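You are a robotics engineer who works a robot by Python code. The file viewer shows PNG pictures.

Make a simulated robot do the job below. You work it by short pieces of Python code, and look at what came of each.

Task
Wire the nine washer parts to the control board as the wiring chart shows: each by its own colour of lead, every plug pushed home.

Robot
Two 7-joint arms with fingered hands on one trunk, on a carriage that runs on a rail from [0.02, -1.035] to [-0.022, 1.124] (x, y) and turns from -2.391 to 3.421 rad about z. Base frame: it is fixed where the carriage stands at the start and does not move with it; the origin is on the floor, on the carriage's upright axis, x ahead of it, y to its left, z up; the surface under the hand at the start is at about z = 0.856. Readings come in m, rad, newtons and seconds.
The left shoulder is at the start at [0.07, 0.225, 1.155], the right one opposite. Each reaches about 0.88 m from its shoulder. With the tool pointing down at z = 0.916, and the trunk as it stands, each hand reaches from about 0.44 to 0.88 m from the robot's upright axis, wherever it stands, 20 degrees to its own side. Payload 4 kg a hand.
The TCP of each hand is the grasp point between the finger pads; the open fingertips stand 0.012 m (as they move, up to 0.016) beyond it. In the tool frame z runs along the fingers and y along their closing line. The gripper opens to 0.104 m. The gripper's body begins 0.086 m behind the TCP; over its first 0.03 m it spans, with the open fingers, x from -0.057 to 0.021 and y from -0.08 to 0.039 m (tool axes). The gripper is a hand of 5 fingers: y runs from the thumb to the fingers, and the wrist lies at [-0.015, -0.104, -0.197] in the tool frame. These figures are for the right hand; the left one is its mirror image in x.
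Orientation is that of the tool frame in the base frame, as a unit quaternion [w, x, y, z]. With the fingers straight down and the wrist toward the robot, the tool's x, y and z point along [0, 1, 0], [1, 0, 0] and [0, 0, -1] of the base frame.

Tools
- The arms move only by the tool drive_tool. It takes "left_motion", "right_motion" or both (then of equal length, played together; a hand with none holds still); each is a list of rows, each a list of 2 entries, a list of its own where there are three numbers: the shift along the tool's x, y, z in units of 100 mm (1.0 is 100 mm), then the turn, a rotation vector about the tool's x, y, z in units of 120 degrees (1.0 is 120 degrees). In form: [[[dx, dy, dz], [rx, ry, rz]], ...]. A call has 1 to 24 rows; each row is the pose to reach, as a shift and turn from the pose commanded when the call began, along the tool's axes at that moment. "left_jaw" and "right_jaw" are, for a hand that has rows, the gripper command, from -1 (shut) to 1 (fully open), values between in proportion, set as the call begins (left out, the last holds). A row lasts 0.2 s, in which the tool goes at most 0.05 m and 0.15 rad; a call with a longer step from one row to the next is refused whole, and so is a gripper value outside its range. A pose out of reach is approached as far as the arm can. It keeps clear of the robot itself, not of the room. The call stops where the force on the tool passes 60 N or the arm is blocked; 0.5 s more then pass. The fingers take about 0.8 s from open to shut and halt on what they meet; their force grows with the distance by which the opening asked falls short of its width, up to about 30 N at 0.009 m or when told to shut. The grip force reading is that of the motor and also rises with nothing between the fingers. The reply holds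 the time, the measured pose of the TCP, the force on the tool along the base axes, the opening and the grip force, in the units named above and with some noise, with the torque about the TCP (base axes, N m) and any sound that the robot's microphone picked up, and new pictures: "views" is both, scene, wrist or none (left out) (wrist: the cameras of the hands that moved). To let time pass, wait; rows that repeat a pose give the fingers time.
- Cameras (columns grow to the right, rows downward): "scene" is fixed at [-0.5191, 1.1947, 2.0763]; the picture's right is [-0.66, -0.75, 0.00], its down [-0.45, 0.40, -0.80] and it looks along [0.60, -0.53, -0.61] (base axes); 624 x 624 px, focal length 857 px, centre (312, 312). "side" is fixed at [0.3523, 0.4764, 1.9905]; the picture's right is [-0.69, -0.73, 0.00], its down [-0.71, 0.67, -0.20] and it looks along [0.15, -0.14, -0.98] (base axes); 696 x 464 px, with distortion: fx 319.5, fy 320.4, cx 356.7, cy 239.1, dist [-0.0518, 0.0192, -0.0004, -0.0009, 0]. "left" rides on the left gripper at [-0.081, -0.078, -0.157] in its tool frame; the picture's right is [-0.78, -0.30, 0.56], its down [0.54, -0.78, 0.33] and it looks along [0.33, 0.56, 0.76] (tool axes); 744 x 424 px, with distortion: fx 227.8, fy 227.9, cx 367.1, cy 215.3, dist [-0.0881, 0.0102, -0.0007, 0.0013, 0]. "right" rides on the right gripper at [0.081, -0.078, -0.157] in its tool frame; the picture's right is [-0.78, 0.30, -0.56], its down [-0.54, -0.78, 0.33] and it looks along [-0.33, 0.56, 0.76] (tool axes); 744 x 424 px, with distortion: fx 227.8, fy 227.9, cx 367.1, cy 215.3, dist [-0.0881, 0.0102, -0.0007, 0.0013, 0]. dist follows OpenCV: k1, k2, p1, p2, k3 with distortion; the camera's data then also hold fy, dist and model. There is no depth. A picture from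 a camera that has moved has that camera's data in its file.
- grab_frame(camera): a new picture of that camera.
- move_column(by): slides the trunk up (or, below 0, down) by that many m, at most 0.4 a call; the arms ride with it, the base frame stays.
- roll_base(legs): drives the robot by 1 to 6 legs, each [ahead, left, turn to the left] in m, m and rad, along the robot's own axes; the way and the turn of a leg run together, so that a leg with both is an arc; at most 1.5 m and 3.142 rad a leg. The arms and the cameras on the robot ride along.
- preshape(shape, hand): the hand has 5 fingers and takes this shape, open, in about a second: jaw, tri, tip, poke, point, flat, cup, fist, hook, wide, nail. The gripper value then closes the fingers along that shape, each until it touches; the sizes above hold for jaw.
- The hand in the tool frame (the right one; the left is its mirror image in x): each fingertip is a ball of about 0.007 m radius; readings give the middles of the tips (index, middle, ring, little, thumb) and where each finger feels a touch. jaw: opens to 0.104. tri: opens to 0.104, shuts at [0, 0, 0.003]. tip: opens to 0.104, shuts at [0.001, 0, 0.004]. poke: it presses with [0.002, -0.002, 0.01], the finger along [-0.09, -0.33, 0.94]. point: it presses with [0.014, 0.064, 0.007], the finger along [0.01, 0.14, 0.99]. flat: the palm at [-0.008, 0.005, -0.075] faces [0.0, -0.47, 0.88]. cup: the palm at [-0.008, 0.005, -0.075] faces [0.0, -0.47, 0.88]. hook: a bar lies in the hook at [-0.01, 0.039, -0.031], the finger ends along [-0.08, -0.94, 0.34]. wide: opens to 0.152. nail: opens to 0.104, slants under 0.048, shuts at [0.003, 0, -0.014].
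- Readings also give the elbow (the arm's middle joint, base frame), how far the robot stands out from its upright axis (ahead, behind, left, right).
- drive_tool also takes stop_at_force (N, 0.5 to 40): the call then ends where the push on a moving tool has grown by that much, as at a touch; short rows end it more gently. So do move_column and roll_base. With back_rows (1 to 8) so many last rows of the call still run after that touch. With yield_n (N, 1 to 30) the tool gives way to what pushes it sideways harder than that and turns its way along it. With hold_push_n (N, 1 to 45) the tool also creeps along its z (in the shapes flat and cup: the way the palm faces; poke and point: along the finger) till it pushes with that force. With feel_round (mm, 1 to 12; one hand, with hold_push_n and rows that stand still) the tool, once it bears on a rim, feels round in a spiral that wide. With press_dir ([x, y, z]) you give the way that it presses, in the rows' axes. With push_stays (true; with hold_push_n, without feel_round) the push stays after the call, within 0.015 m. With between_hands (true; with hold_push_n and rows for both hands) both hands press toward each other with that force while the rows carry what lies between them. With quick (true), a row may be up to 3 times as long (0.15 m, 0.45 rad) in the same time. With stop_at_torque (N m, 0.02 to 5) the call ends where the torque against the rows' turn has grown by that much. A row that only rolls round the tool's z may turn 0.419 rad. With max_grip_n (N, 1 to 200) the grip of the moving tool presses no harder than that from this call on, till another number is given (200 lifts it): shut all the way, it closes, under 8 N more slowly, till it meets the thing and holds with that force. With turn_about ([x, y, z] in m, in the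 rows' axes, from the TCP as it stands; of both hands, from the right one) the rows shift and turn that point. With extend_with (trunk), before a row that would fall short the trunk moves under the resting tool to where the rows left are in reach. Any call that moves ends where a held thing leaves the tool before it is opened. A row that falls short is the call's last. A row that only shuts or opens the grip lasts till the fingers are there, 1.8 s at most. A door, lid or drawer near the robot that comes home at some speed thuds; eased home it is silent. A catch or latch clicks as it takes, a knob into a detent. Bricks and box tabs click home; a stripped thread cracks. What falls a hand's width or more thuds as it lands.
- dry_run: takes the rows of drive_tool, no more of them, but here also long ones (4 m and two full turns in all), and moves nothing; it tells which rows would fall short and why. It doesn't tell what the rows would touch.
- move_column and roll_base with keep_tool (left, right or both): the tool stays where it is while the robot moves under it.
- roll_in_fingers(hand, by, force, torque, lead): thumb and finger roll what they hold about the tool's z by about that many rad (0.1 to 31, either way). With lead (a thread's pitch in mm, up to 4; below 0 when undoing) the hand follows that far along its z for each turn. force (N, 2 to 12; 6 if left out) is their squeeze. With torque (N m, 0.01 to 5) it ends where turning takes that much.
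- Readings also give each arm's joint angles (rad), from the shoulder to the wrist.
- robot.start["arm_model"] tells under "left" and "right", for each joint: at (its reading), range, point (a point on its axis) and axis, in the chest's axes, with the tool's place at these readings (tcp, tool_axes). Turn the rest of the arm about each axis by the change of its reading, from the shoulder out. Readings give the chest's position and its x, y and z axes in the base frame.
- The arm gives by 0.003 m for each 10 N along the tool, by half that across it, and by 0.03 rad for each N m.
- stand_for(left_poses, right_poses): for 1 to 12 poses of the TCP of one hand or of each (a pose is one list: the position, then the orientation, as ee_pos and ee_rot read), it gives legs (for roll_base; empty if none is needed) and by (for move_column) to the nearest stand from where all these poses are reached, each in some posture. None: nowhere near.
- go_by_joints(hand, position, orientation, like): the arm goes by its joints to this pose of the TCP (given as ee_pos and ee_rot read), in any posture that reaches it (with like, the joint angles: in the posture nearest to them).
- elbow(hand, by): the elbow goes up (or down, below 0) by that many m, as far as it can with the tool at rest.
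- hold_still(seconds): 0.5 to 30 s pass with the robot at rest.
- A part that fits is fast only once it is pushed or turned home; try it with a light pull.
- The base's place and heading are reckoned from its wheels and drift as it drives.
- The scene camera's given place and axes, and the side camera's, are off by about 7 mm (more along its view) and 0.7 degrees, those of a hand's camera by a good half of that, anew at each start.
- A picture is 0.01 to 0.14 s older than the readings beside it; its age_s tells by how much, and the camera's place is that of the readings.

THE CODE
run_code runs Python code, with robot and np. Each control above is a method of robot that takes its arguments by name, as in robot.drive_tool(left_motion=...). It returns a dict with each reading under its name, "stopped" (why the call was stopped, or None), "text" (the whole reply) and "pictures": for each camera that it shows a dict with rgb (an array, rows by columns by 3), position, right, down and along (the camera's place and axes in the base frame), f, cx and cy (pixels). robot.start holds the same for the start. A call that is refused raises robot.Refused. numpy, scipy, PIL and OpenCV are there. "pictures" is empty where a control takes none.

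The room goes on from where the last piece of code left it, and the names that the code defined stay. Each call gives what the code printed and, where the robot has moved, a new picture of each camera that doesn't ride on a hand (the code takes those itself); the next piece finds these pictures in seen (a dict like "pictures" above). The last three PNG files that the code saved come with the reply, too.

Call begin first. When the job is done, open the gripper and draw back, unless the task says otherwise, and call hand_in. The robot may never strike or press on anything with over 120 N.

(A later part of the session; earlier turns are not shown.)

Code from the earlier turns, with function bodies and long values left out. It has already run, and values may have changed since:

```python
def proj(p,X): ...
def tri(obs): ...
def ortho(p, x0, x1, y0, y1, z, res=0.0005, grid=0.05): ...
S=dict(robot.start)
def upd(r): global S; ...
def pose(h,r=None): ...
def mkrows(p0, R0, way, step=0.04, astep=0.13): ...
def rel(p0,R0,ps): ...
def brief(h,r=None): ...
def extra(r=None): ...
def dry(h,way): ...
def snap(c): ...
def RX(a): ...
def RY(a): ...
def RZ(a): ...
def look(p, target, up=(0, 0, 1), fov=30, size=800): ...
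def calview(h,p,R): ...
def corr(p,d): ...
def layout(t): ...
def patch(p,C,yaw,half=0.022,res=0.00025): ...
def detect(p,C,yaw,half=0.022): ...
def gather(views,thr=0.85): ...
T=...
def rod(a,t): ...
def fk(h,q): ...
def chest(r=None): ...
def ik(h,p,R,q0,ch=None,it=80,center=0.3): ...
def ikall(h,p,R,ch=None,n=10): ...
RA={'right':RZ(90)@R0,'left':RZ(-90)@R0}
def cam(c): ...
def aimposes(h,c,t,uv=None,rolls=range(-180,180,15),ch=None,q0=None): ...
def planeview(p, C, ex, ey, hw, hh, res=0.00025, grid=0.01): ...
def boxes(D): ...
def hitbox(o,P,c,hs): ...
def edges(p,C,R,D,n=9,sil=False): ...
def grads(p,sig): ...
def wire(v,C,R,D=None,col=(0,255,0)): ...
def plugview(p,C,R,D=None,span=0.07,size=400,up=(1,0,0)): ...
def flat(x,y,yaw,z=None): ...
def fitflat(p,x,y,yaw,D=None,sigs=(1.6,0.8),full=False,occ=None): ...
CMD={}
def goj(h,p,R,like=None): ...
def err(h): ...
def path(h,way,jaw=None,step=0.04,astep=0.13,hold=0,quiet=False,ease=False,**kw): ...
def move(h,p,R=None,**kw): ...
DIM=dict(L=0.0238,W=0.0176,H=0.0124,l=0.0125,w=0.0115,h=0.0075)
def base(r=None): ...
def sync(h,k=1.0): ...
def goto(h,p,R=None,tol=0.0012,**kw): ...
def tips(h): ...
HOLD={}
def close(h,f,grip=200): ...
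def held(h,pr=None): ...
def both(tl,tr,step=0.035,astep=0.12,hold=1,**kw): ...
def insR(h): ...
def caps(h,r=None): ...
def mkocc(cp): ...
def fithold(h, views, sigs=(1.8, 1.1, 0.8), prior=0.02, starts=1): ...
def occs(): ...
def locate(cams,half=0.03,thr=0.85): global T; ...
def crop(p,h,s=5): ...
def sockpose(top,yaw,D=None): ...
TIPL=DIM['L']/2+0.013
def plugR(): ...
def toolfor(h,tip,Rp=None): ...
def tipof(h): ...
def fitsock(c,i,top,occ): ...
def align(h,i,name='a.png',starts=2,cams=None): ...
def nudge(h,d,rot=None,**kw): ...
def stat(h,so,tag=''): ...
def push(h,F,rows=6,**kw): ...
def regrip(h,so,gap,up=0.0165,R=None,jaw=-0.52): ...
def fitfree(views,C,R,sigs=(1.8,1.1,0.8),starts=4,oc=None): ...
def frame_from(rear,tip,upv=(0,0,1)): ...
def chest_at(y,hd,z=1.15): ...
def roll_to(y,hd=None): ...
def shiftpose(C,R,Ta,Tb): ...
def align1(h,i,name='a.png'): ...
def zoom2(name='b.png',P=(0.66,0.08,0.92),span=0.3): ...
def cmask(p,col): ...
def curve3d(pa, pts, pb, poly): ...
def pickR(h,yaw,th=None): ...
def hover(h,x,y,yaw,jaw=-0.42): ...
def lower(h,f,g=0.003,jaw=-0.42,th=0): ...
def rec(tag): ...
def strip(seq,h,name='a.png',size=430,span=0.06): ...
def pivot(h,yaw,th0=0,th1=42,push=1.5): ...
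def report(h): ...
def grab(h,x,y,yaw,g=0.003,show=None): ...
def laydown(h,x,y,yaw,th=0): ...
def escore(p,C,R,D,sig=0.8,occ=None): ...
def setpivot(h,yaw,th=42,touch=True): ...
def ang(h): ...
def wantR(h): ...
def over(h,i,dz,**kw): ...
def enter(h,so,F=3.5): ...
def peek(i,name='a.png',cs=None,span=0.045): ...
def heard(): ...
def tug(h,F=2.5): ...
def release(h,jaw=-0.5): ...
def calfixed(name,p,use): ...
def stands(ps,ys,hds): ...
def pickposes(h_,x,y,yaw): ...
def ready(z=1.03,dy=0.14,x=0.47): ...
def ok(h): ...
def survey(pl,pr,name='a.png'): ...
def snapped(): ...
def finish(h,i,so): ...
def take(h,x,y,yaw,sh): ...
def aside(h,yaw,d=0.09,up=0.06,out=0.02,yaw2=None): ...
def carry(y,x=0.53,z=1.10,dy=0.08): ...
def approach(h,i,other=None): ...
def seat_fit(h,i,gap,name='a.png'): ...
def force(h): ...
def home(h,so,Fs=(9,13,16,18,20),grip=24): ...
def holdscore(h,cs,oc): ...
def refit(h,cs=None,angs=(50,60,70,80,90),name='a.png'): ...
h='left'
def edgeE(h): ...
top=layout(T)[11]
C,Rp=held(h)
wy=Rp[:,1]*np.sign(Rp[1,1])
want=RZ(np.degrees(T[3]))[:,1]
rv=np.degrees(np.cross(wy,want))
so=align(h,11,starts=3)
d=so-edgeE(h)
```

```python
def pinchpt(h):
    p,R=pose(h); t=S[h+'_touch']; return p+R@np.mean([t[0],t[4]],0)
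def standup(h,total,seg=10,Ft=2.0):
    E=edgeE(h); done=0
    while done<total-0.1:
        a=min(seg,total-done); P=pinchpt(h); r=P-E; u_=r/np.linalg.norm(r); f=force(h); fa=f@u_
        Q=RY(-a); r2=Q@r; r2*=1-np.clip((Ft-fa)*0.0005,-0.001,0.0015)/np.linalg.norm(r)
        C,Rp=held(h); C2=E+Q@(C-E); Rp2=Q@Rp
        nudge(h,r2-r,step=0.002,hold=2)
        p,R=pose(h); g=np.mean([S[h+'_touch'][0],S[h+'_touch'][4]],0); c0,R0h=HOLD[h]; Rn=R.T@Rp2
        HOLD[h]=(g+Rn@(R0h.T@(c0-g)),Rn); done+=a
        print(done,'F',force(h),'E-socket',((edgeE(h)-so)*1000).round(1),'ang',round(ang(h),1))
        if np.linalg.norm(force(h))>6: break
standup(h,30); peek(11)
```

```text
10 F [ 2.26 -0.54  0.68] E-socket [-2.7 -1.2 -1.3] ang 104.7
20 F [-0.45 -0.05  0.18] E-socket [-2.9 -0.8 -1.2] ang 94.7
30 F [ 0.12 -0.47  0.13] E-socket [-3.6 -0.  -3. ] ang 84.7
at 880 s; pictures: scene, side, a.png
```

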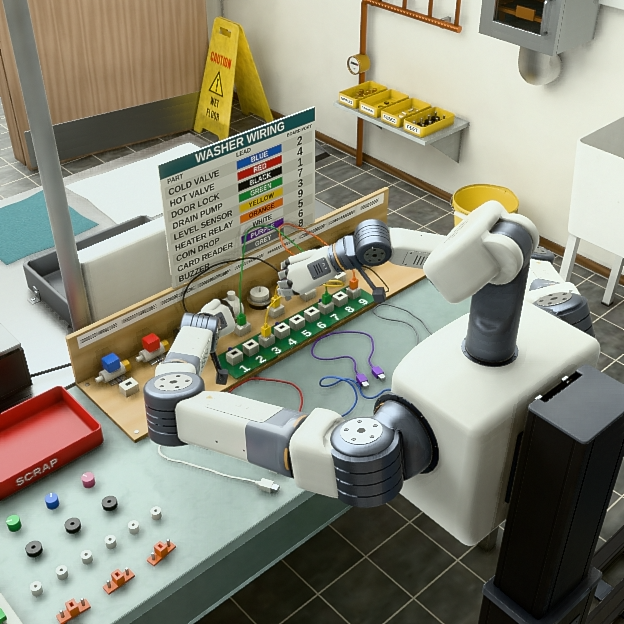

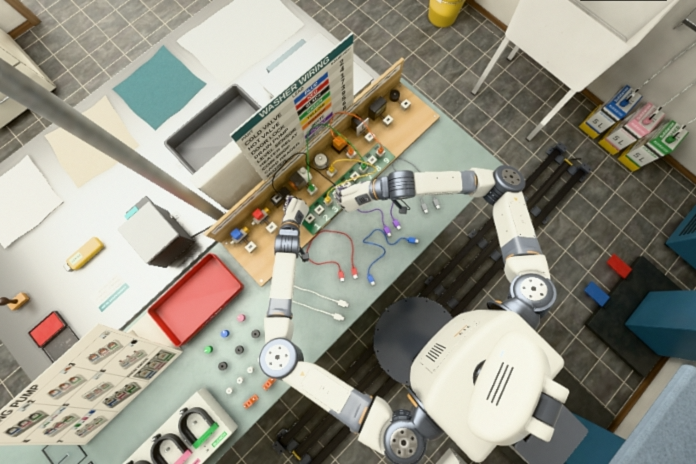

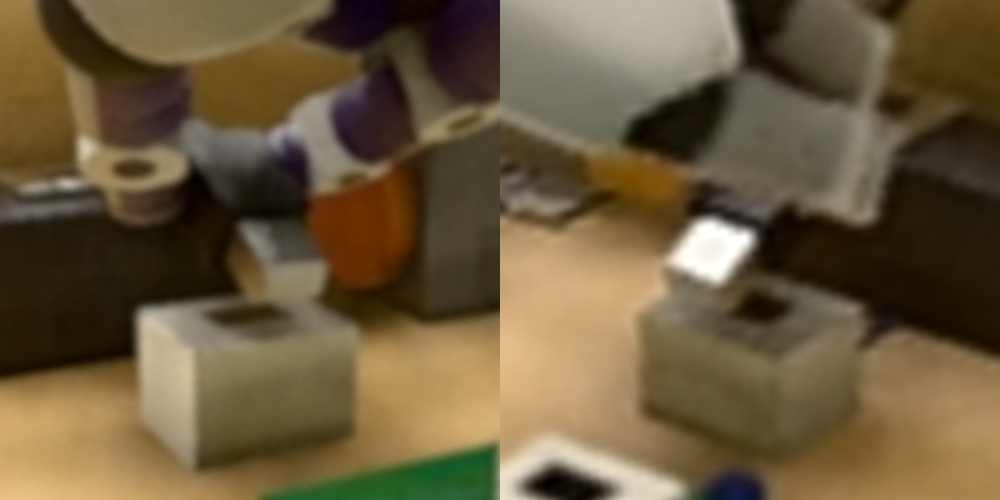

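```python
nudge('left',[0.002,0,0.014],hold=0)
move('right',[0.585,0.275,1.10],step=0.012,quiet=True,hold=6); ok('right'); ok('left')
refit('left',angs=(65,80,95,110)); zoom2('b.png',(0.72,0.35,1.0),0.4)
```

```text
right held 0.0123 12.9 [[0.0013, 0.0083, 0.0039], None, None, None, [0.0006, -0.0103, 0.0033]]
left held 0.0094 13.1 [[-0.0011, 0.0116, 0.0037], None, None, None, [-0.0013, -0.0059, 0.0026]]
left moved mm [-0.6 -0.5  0.6] deg [ 2.8 -1.4 -1. ] score 1.05
left moved mm [-0.8  1.6  0.8] deg [ -2.  -15.4  11.8] score 1.7
left moved mm [ 2.8 -0.7  3.3] deg [ -0.2 -19.9   1.7] score 2.71
left moved mm [ 3.4 -0.6  1.5] deg [-0.1 -5.6  0.8] score 2.93
left angle to tool z 115.6 contacts in plug frame [[-7.5, 9.4, 0.3], [-7.1, -8.1, 1.2]] ff 13.1
at 884 s; pictures: scene, side, a.png, b.png
```

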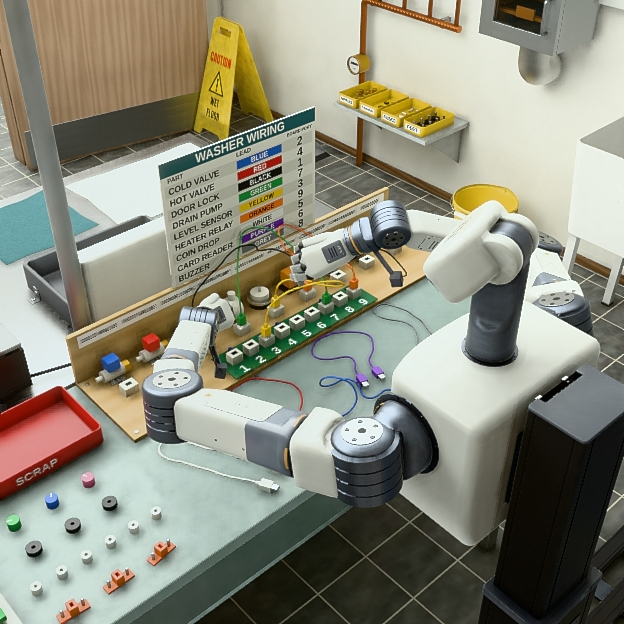

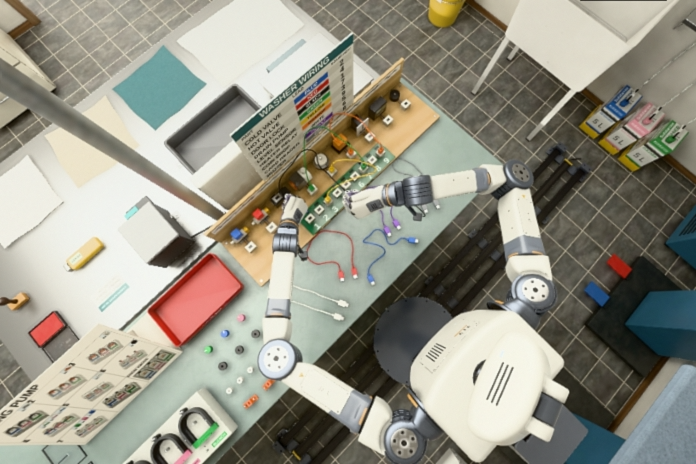

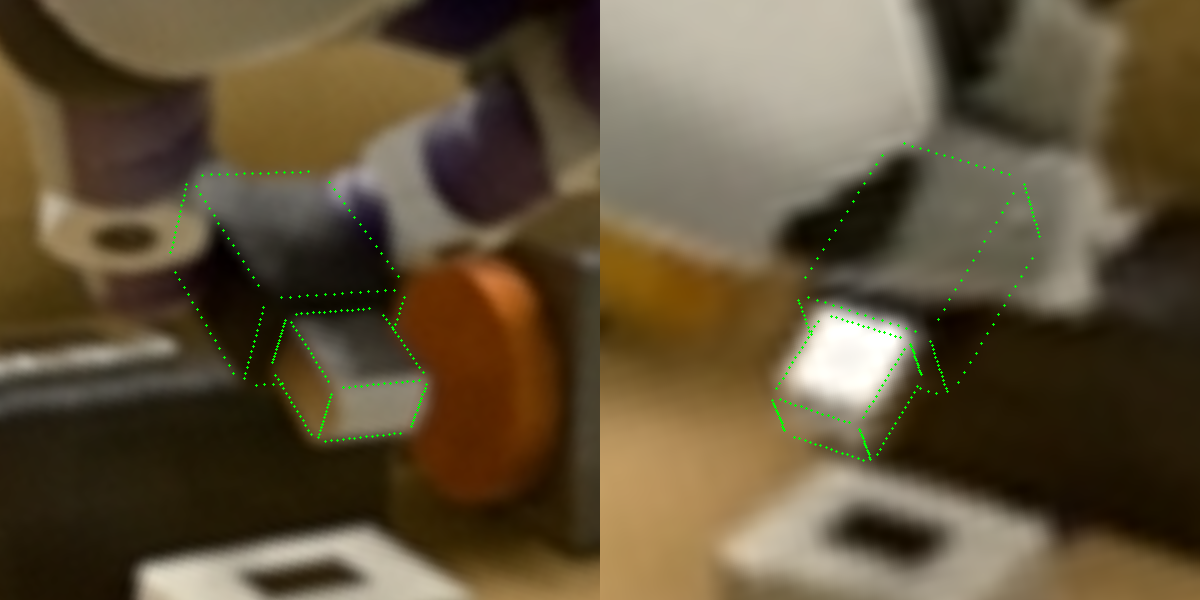

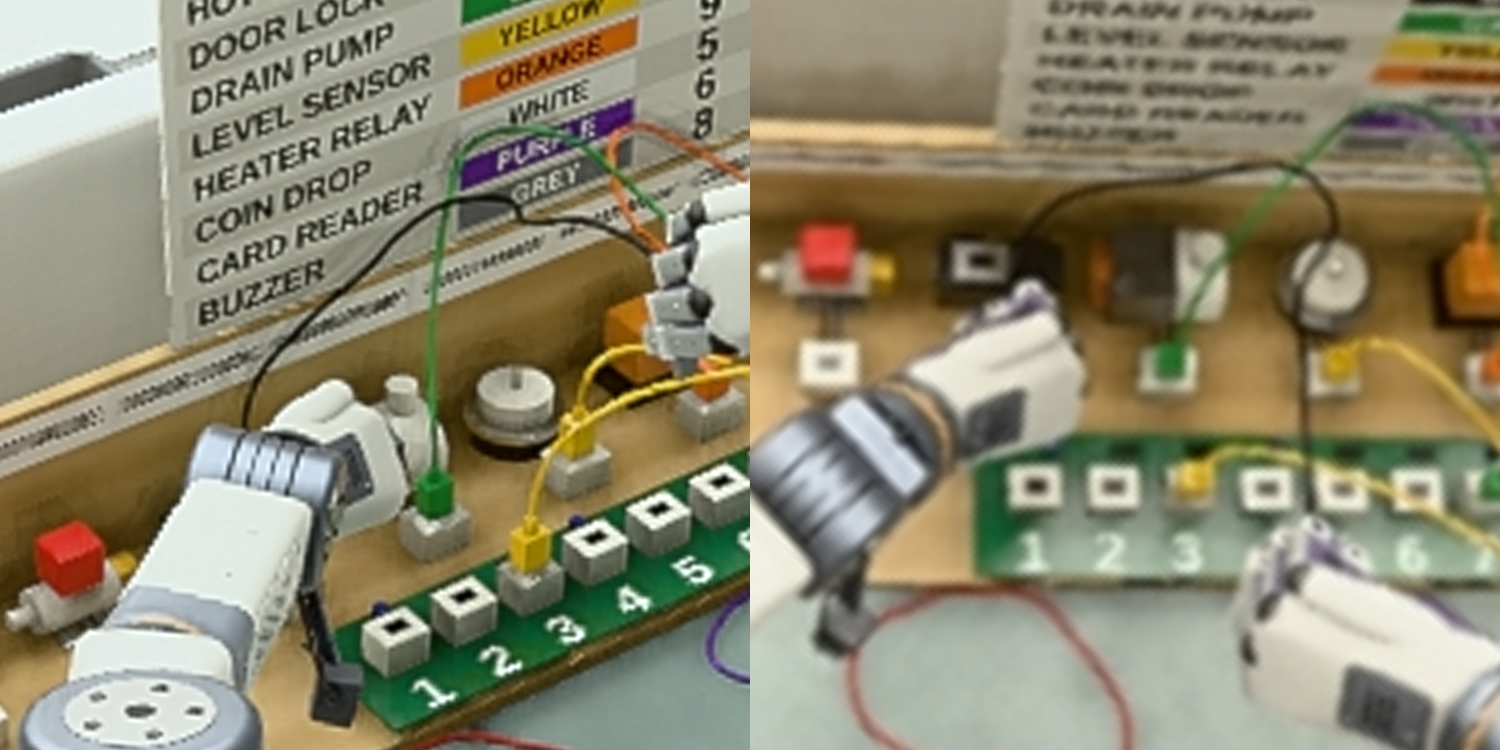

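```python
h='left'
def edgeU(h):
    C,R=held(h); n=R[:,2] if R[2,2]>0 else -R[:,2]
    return C+R[:,0]*TIPL+n*DIM['h']/2
p1=layout(T)[0]; tgt=p1+[0.012+0.005,0.006,-0.0065]; d=tgt-edgeU(h); print(p1,d)
p,R=CMD[h]
both((p+[d[0],d[1],0.0],R),([0.585,0.265,1.05],CMD['right'][1]),step=0.01,stop_at_force=4)
d=tgt-edgeU(h); nudge(h,d,step=0.003,stop_at_force=2.5,hold=2); print(S['stopped'],((edgeU(h)-p1)*1000).round(1),force(h))
d=tgt-edgeU(h); nudge(h,d,hold=2); print(S['stopped'],((edgeU(h)-p1)*1000).round(1),force(h)); ok(h)
peek(0,span=0.06)
```

```text
[0.679  0.3824 0.8894] [-0.0394 -0.0158 -0.0275]
left t 886.6 pos [0.7268, 0.391, 0.9263] F [-0.5, -0.1, 0.2] M [0.01, -0.01, 0.04] w 0.0089 ff 12.6 stop None
right t 886.6 pos [0.5869, 0.2658, 1.0482] F [-0.3, -0.1, 0.7] M [-0.01, 0.0, -0.03] w 0.0123 ff 13.3 stop None
   > left_touch: [[-0.0012, 0.0109, 0.005], -, -, -, [-0.0011, -0.0071, 0.0027]]
   > right_touch: [[0.001, 0.0077, 0.0042], -, -, -, [0.0001, -0.0096, 0.003]]
None [16.1  5.  -6.8] [ 0.31 -0.33  0.16]
None [15.3  6.4 -8. ] [-0.14 -0.11  0.15]
left held 0.0089 13.3 [[-0.0006, 0.0102, 0.004], None, None, None, [-0.0015, -0.007, 0.0029]]
at 890 s; pictures: scene, side, a.png
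```

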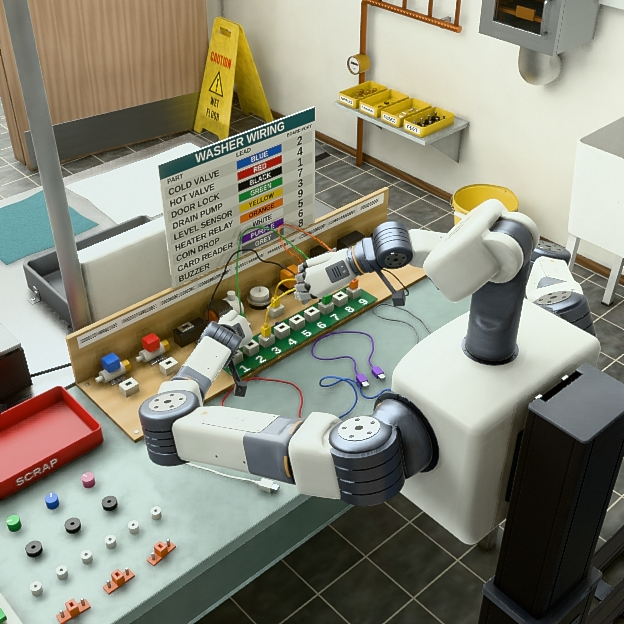

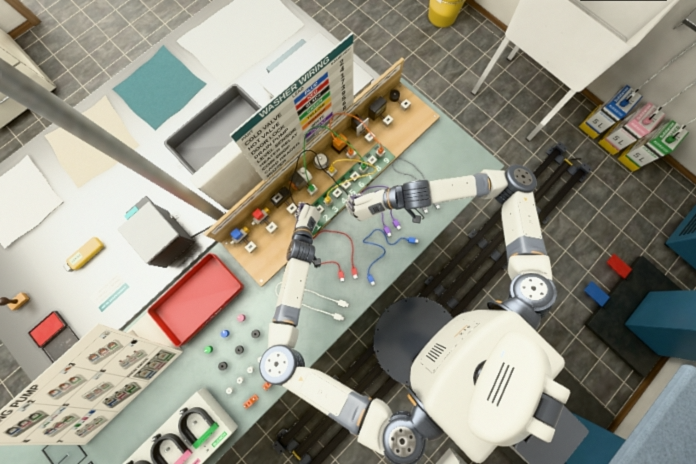

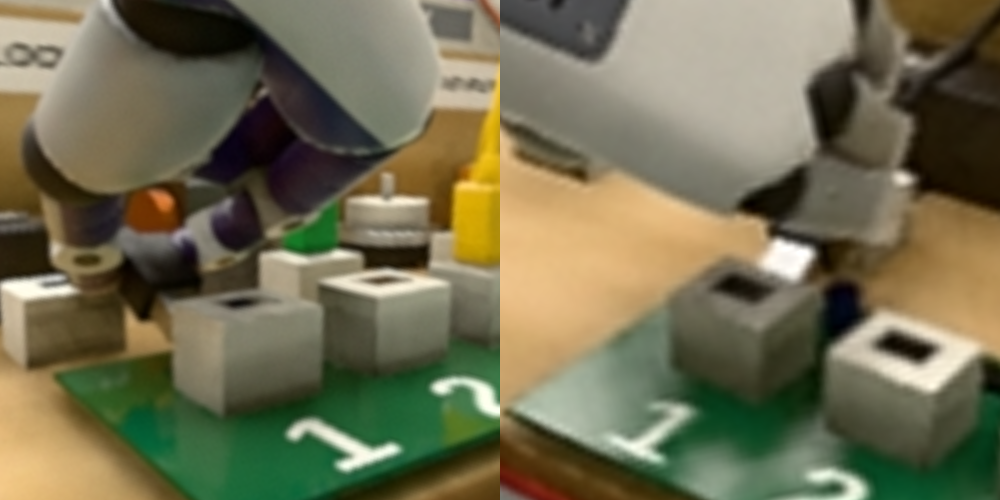

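```python
nudge(h,[-0.008,0,0],step=0.001,stop_at_force=2.5); nudge(h,[0,0,0],hold=2); print(force(h),((edgeU(h)-p1)*1000).round(1))
def standup2(h,total,seg=7,Ft=2.5):
    done=0
    while done<total-0.1:
        E=edgeU(h); a=min(seg,total-done); P=pinchpt(h); r=P-E; f=force(h)
        Q=RY(-a); r2=Q@r; C,Rp=held(h); Rp2=Q@Rp
        nudge(h,r2-r+[-np.clip((Ft-f[0])*0.0004,-0.001,0.001),0,0],step=0.002,hold=2)
        p,R=pose(h); t=S.get(h+'_touch')
        if not(t and t[0] and t[4]): print('touch lost',t); break
        g=np.mean([t[0],t[4]],0); c0,R0h=HOLD[h]; Rn=R.T@Rp2
        HOLD[h]=(g+Rn@(R0h.T@(c0-g)),Rn); done+=a
        print(done,'F',force(h),'U-port',((edgeU(h)-p1)*1000).round(1),'ang',round(ang(h),1))
        if np.linalg.norm(force(h))>6: break
standup2(h,28); peek(0,span=0.06)
```

```text
[ 1.94 -0.12  0.22] [ 8.9  7.  -7.1]
7 F [ 2.25 -0.25 -0.32] U-port [ 9.1  7.9 -8.6] ang 108.6
14 F [ 1.82  0.62 -0.13] U-port [ 8.6  7.8 -8.2] ang 101.6
21 F [ 1.77 -0.33  0.15] U-port [ 9.6  6.3 -8.3] ang 94.7
28 F [ 1.51 -0.06 -0.68] U-port [ 9.3  8.6 -8.4] ang 87.7
at 898 s; pictures: scene, side, a.png
```

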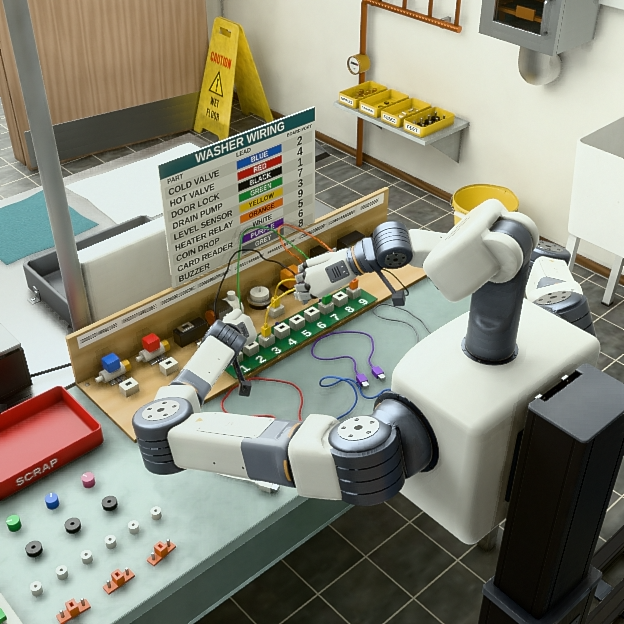

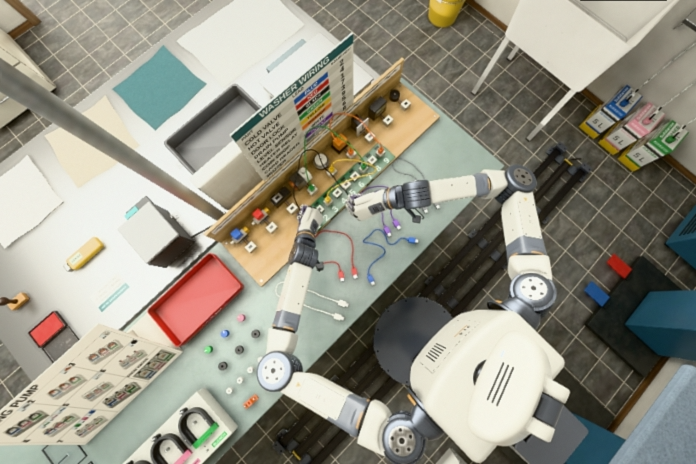

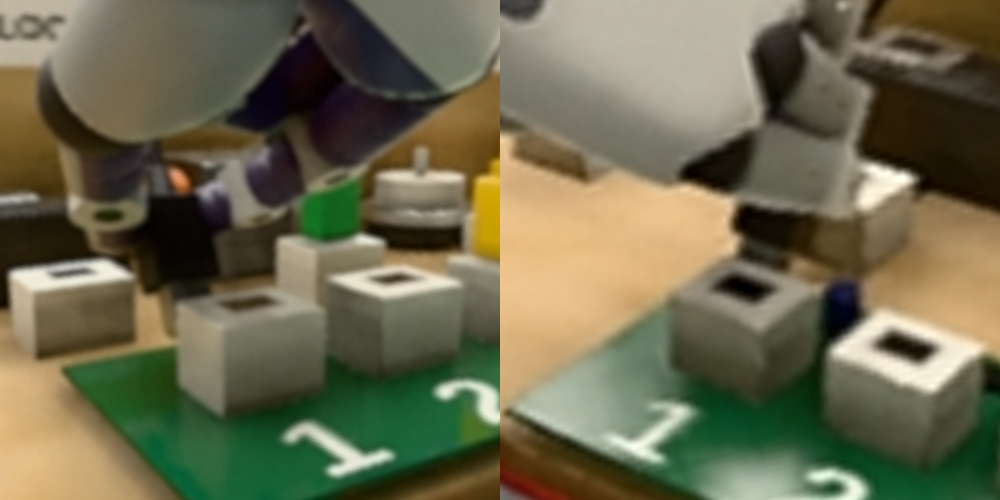

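```python
standup2(h,32,seg=8,Ft=1.8); peek(0,'b.png',span=0.06)
nudge(h,[0.004,0,0.003],hold=0); nudge(h,[0.004,0,0.018],step=0.008); sync(h,0.5)
d=layout(T)[11]+[0,0,0.012]-tipof(h); nudge(h,d,step=0.015,hold=1); sync(h,0.5); ok(h)
so=align(h,11,starts=4); report(h)
```

```text
8 F [ 1.54 -0.14  0.03] U-port [ 6.5  6.9 -6.4] ang 79.6
16 F [ 1.83  0.07 -0.65] U-port [ 8.2  6.6 -7.9] ang 71.5
24 F [ 1.29  0.54 -0.63] U-port [ 7.5  6.3 -6.9] ang 63.5
32 F [ 2.2  -0.38  0.28] U-port [ 6.   6.5 -6.1] ang 55.7
left held 0.0095 12.9 [[-0.0009, 0.0107, 0.0047], None, None, None, [-0.0015, -0.0064, 0.0041]]
socket seen off by [-0.9 -1.4]; socket seen off by [-1.3  1. ]; left moved mm [ 0.1 -1.2  0.8] deg [  5.5 -12.3  -3.8] score 2.6
socket-layout [-0.5  1.4 -0.1] [1.1 0.5] tip-socket [-4.2  0.  13.2] rot [ 2.5 15.8 -4.6]
left angle to tool z 67.9 contacts in plug frame [[-7.6, 9.1, -0.4], [-6.9, -7.8, 1.7]] ff 12.9
at 905 s; pictures: scene, side, b.png, a.png
```

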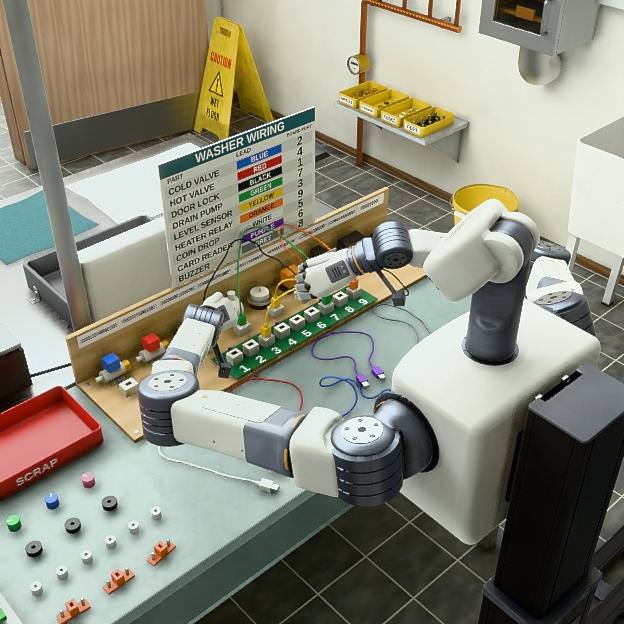

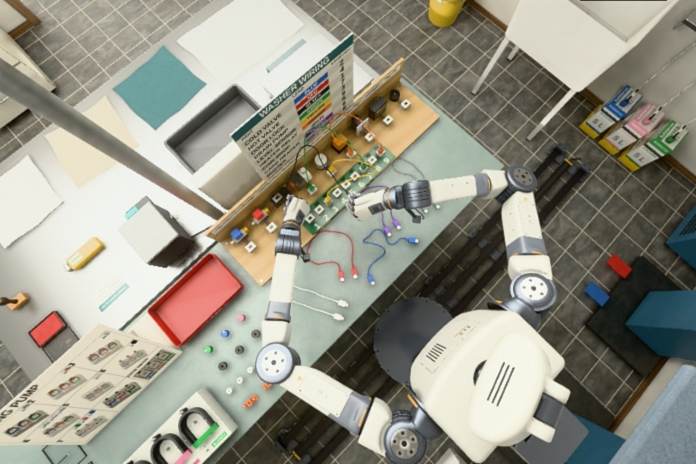

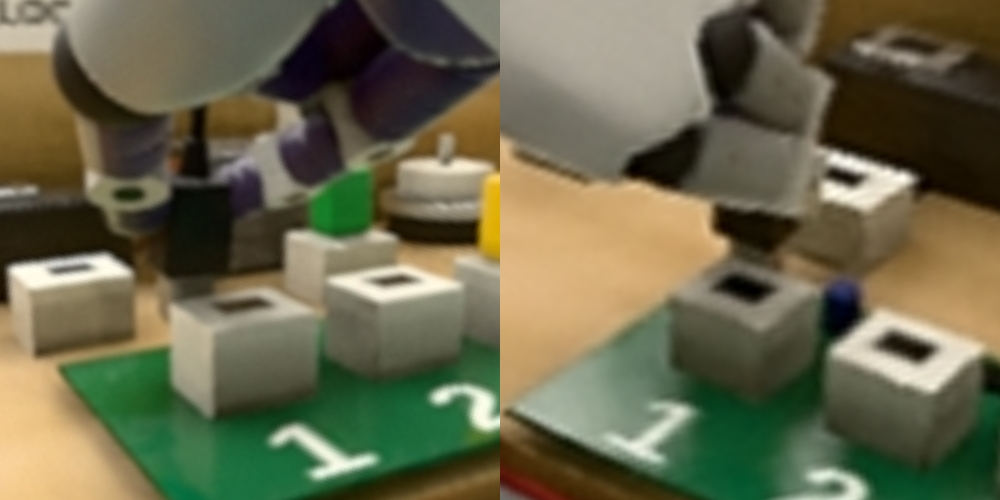

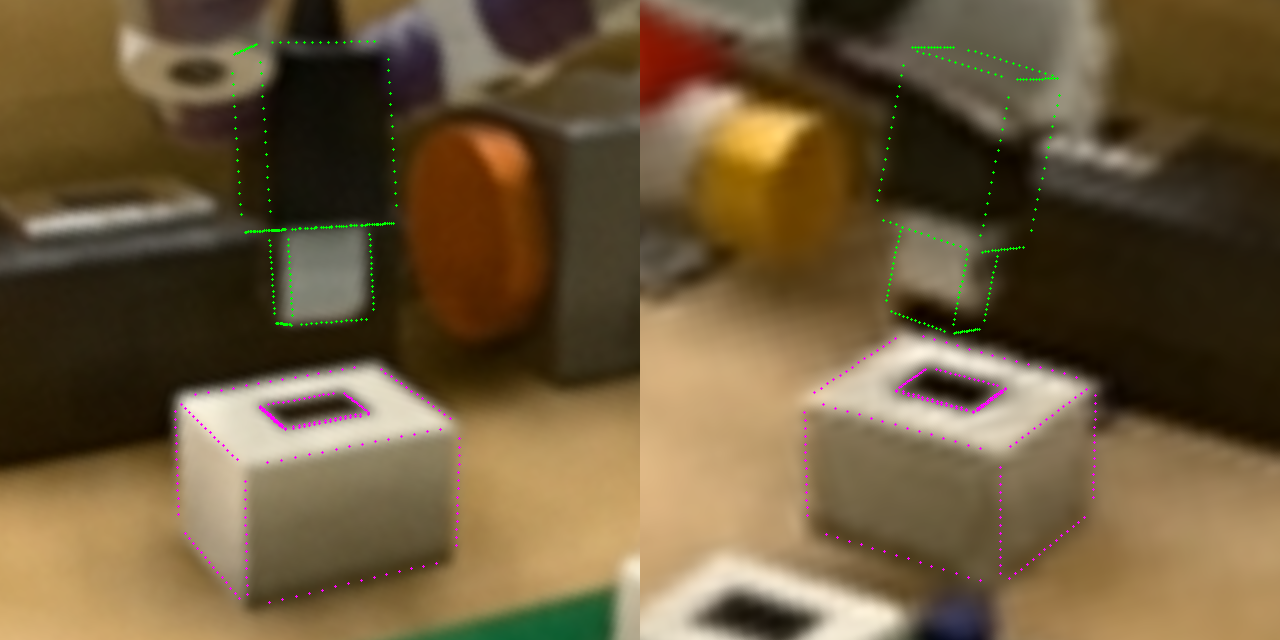

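```python
d=so-tipof(h); nudge(h,[d[0],d[1],d[2]+0.007],rot=[-1.5,-12,3],step=0.004,astep=0.06,hold=1); sync(h,0.5); ok(h)
so=align(h,11,starts=2); report(h)
```

```text
left held 0.0095 12.8 [[-0.0013, 0.0108, 0.0042], None, None, None, [-0.0012, -0.0074, 0.0034]]
socket seen off by [-0.2  0.6]; socket seen off by [-1.2  0.8]; left moved mm [-1.4 -0.5 -0.3] deg [ 0.5  0.  -1.3] score 2.35
socket-layout [-1.1  0.7  1. ] [0.2 0.1] tip-socket [1.8 2.  7. ] rot [ 2.4  3.9 -2.2]
left angle to tool z 67.7 contacts in plug frame [[-6.3, 9.6, 0.5], [-5.8, -8.4, 2.7]] ff 12.8
at 907 s; pictures: scene, side, a.png
```

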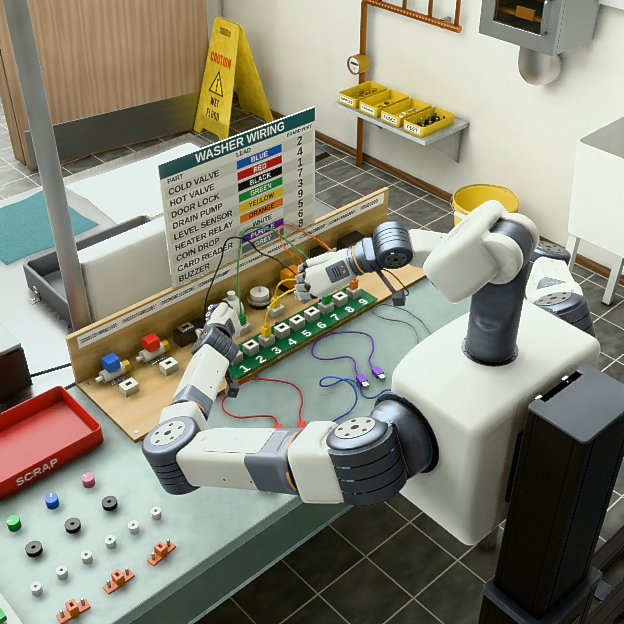

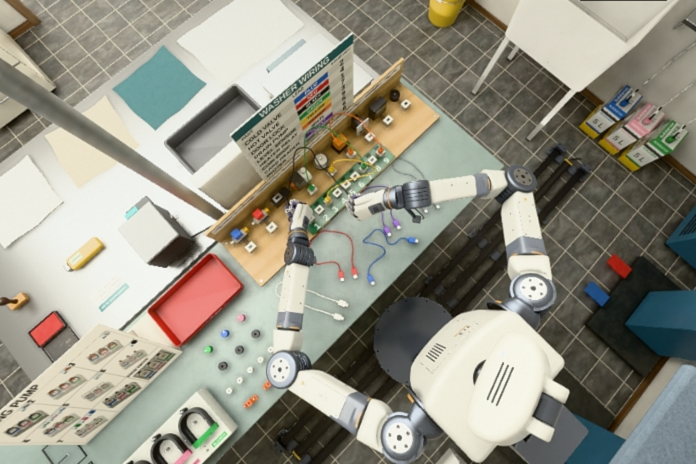

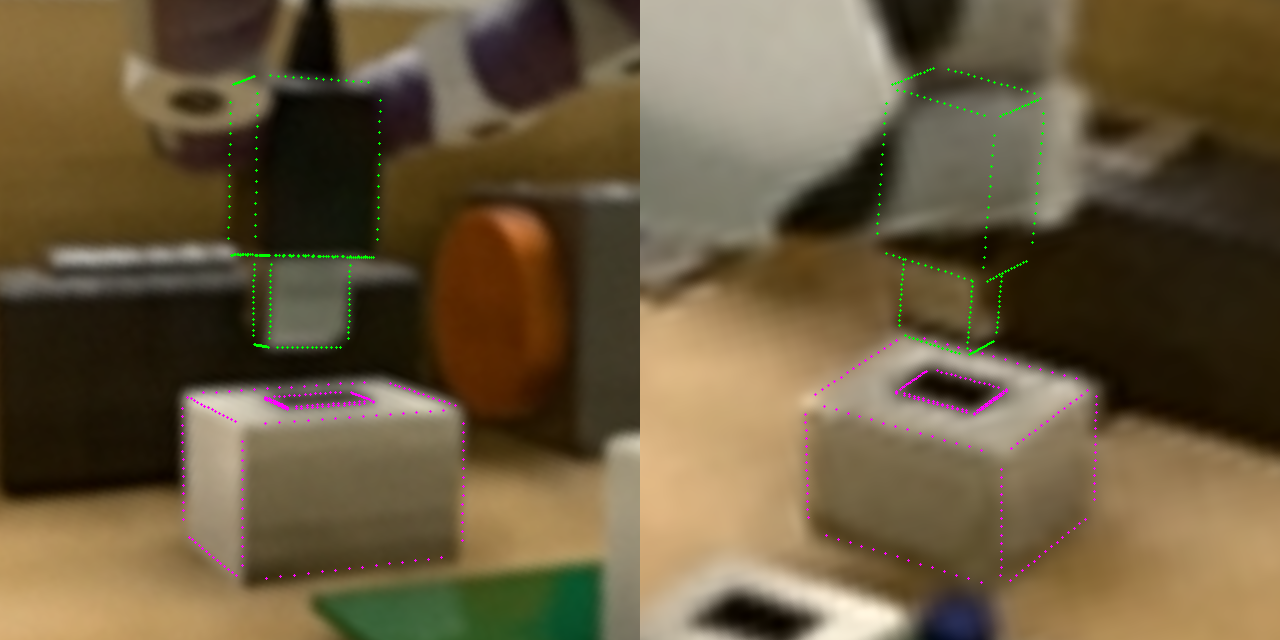

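```python
print(finish('left',11,so)); ok('right')
```

```text
above tip-socket [-1.5  0.8  3.5] F [0.2, 0.1, 0.3] w 0.0095 ff 13.3 [[-0.0011, 0.0108, 0.0035], None, None, None, [-0.0015, -0.0069, 0.004]] [] 
in tip-socket [-3.7 -1.3 -3.4] F [-0.6, -0.9, 1.7] w 0.0101 ff 13.4 [[-0.0004, 0.0111, 0.0042], None, None, None, [-0.0002, -0.0064, 0.0035]] [] stopped in row 9 (left hand): the force on the tool changed by as much as was asked; the c
in by 3.4
9 tip-socket [-1.8 -2.3 -7.8] F [-0.14, -1.34, 5.04] w 0.0083 ff 23.6 [[-0.0015, 0.0116, 0.0044], None, None, None, [0.0006, -0.0057, 0.004]] [] 
13 tip-socket [-2.4 -2.1 -8.6] F [-0.26, -0.95, 9.79] w 0.0082 ff 23.7 [[-0.0008, 0.0116, 0.0037], None, None, None, [0.0008, -0.006, 0.0023]] [] 
16 tip-socket [ -2.1  -1.3 -10.3] F [-0.57, 0.08, 13.98] w 0.0082 ff 23.7 [[-0.0012, 0.0121, 0.0047], None, None, None, [0.001, -0.0062, 0.003]] [] 
  steer tip-socket [ -2.4  -1.  -10.2] F [0.39, -0.76, 14.38] w 0.0082 ff 23.9 [[-0.0014, 0.0124, 0.0039], None, None, None, [-0.0004, -0.0059, 0.0032]] [] 
  steer tip-socket [-2.7 -0.2 -9.5] F [0.84, -1.91, 15.4] w 0.0082 ff 24.3 [[-0.0002, 0.0125, 0.0043], None, None, None, [0.0001, -0.0064, 0.0025]] [] 
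18 tip-socket [ -2.5  -0.  -12.6] F [0.72, -1.59, 16.36] w 0.0075 ff 23.2 [[-0.0006, 0.0114, 0.004], None, None, None, [0.0036, -0.0062, 0.0017]] [] 
  steer tip-socket [ -2.4  -0.1 -12.7] F [-0.47, -2.23, 13.82] w 0.0075 ff 24.1 [[-0.0004, 0.0124, 0.0039], None, None, None, [0.0029, -0.0061, 0.0021]] [] 
20 tip-socket [ -3.2  -0.  -14. ] F [-0.46, -2.19, 16.62] w 0.0075 ff 24.5 [[0.0002, 0.0122, 0.0035], None, None, None, [0.0062, -0.005, 0.0013]] [] 
home False
False
right held 0.0119 13.2 [[0.0012, 0.0084, 0.0031], None, None, None, [0.0009, -0.0098, 0.0028]]
at 920 s; pictures: scene, side, a.png
```

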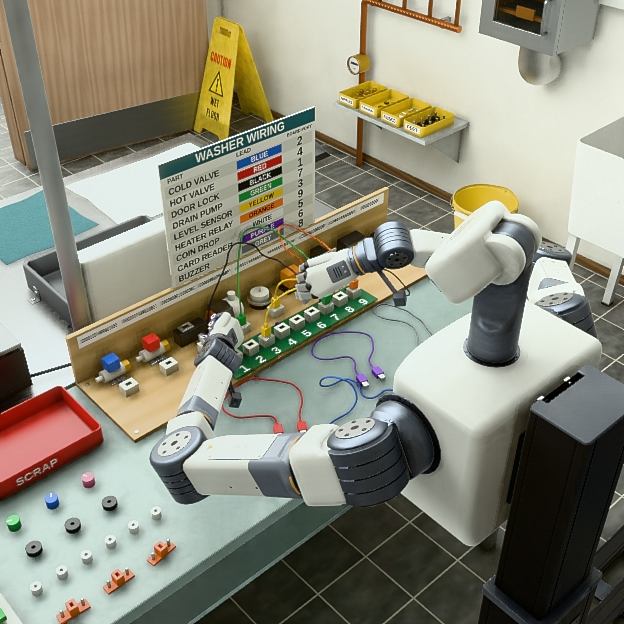

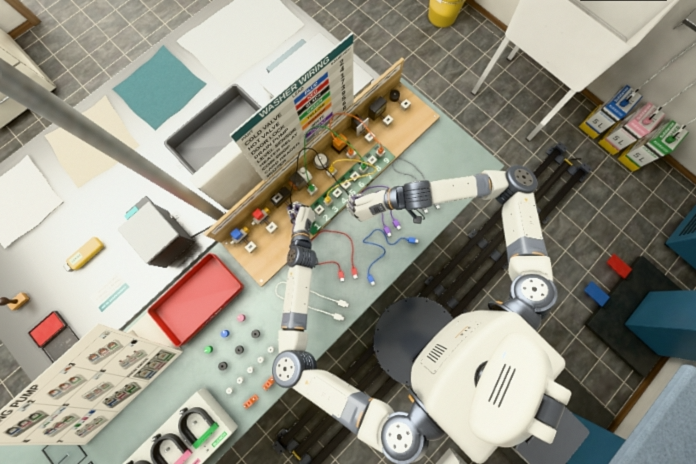

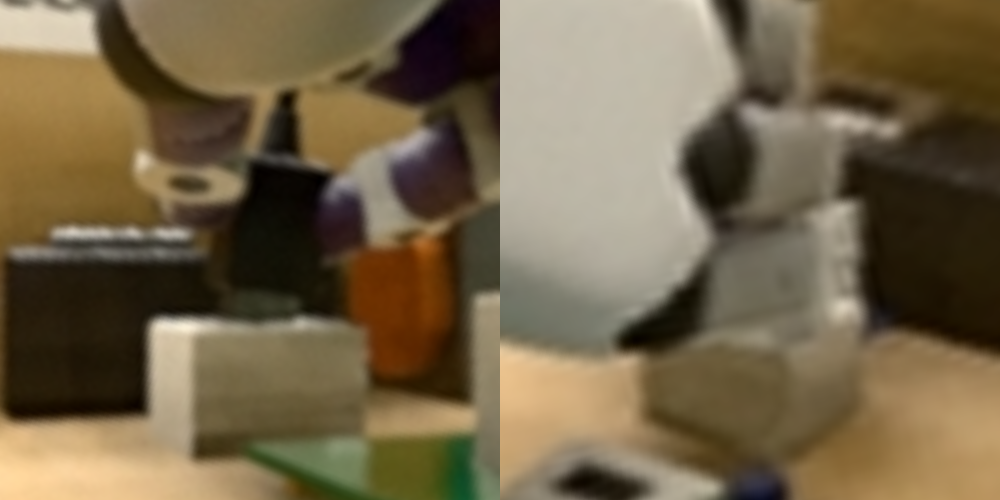

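```python
def unload(h,lim=2.5):
    for k in range(6):
        f=force(h)
        if f[2]<lim: break
        CMD[h]=pose(h); nudge(h,[0,0,min(0.006,max(0.0015,f[2]*0.00035))],hold=2)
        if snapped(): print('snap while easing')
def steep(h,i,so,gap,tilt=40):
    unload(h); print('eased',force(h))
    regrip(h,so,gap,up=0.018,R=RZ(np.degrees(T[3]))@RY(-tilt)@RA[h])
    return seat_fit(h,i,gap)
C,mid=steep('left',11,layout(T)[11]+[-0.001,0,0],0.005)
```

```text
eased [ 0.48 -2.92  2.01]
left moved mm [-0.4  0.1  1.6] deg [-0.1 -0.7  2.2] score 1.96
plug-layout [-1.6 -0.2 17.3] fingers-plug [1.7 0.3 5. ] rot [-2.2  0.7  0.1]
at 929 s; pictures: scene, side, a.png
```

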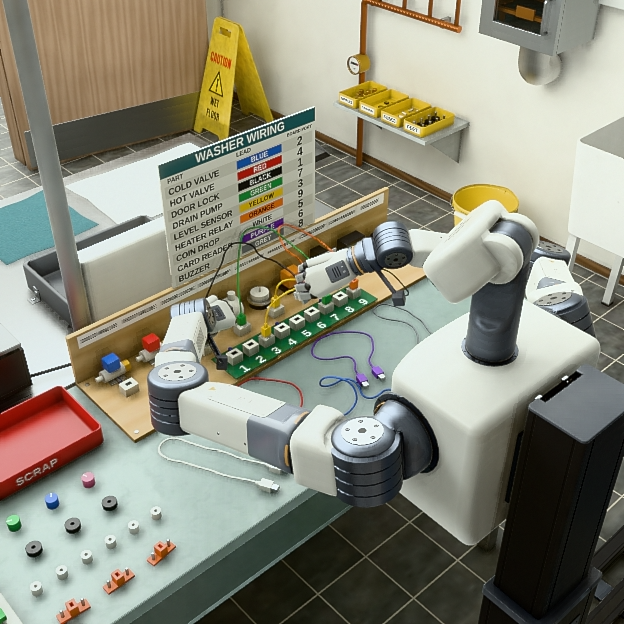

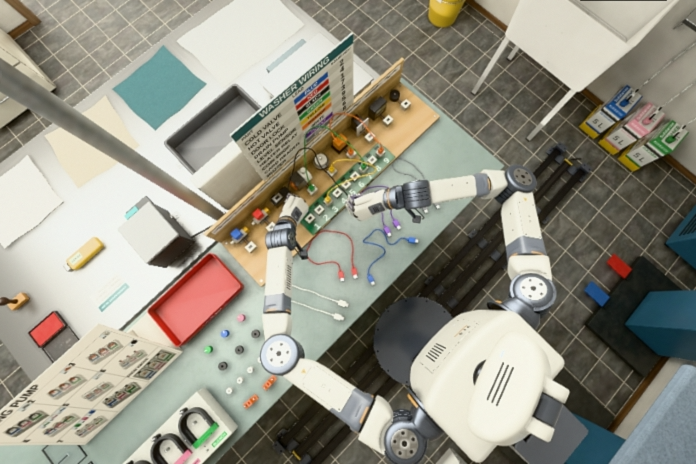

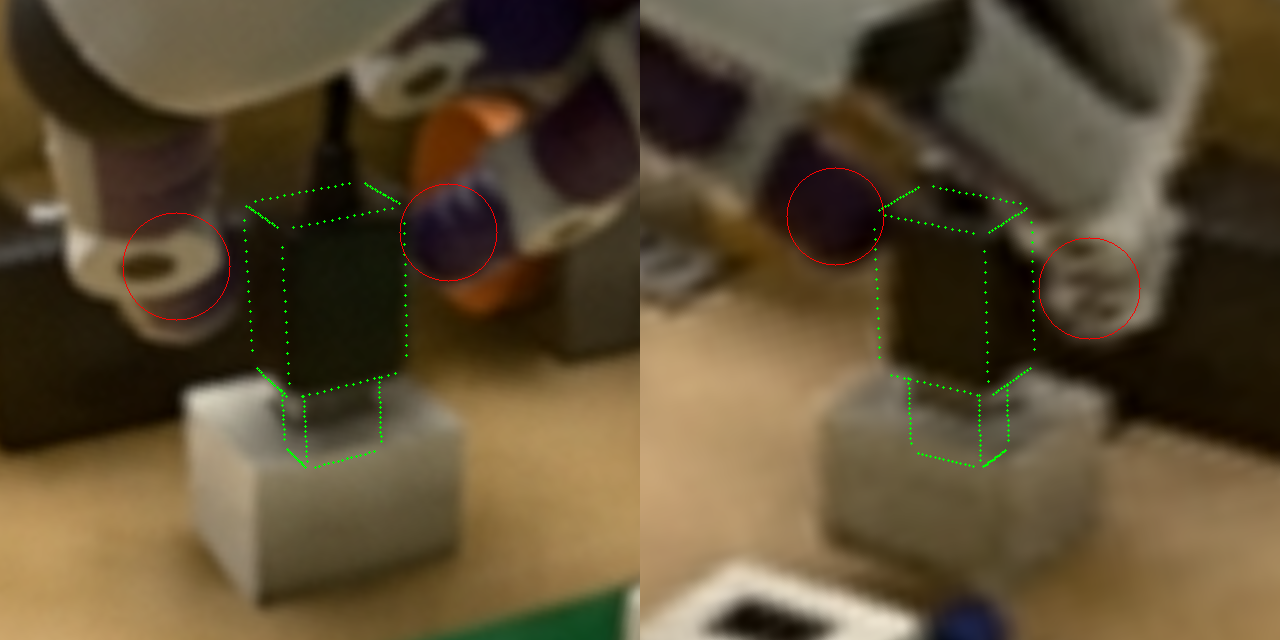

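```python
def press(h,i,C,mid,Fs=(10,14,17,20)):
    sg=1 if h=='left' else -1; d=C-mid
    nudge(h,[0.7*d[0],0.7*d[1]+sg*0.0005,0],hold=1)
    move(h,CMD[h][0],jaw=-1,hold=3,max_grip_n=8,quiet=True)
    if not ok(h): return False
    r=home(h,np.array([C[0],C[1],layout(T)[i][2]]),Fs=Fs,grip=26); print('home',r)
    if r:
        r=tug(h); print('holds',r)
        if r: release(h)
    peek(i); return r
print(press('left',11,C,mid)); ok('right')
```

```text
left held 0.0104 7.9 [[-0.0016, 0.0085, 0.0041], None, None, None, [0.0006, -0.0092, 0.0032]]
10 tip-socket [-3.1 -3.4 -7.7] F [-0.63, -1.2, 6.39] w 0.0071 ff 26.1 [[-0.0001, 0.0085, 0.004], None, None, None, [0.0017, -0.0091, 0.0025]] [] 
14 tip-socket [-2.5 -4.  -9.3] F [-1.3, -0.48, 12.01] w 0.0071 ff 26.2 [[0.0002, 0.0084, 0.0043], None, None, None, [0.002, -0.0093, 0.0033]] [] 
  steer tip-socket [-3.5 -2.5 -9.2] F [-0.33, -1.71, 11.97] w 0.0071 ff 26.3 [[0.0002, 0.0084, 0.005], None, None, None, [0.0016, -0.0098, 0.0029]] [] 
17 tip-socket [ -3.3  -3.6 -10.3] F [-0.83, -0.94, 15.51] w 0.0071 ff 26.1 [[0.0003, 0.0083, 0.0051], None, None, None, [0.0028, -0.0094, 0.0033]] [] 
  steer tip-socket [-3.8 -2.3 -9.8] F [0.24, -1.32, 16.47] w 0.007 ff 25.8 [[-0.0001, 0.009, 0.0048], None, None, None, [0.0031, -0.0079, 0.0032]] [] 
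  steer tip-socket [-3.6 -2.2 -9.9] F [-0.82, -1.61, 16.09] w 0.007 ff 26.2 [[-0.0001, 0.0085, 0.005], None, None, None, [0.0026, -0.0076, 0.0018]] [] 
20 tip-socket [ -2.8  -2.7 -10. ] F [-0.88, -1.92, 17.73] w 0.0069 ff 26.1 [[-0.0002, 0.0103, 0.0055], None, None, None, [0.004, -0.0081, 0.0032]] [] 
  steer tip-socket [ -2.9  -2.7 -10.1] F [-1.81, -1.07, 18.62] w 0.0069 ff 26.2 [[-0.0006, 0.0099, 0.0055], None, None, None, [0.0036, -0.0085, 0.0019]] [] 
  steer tip-socket [ -5.6  -2.6 -12.5] F [0.12, -3.1, 17.9] w 0.0067 ff 26.3 [[0.0003, 0.0096, 0.0046], None, None, None, [0.004, -0.0082, 0.0012]] [] 
home False
False
right held 0.0124 12.2 [[0.0008, 0.0083, 0.0032], None, None, None, [0.0002, -0.0101, 0.0024]]
at 941 s; pictures: scene, side, a.png
```

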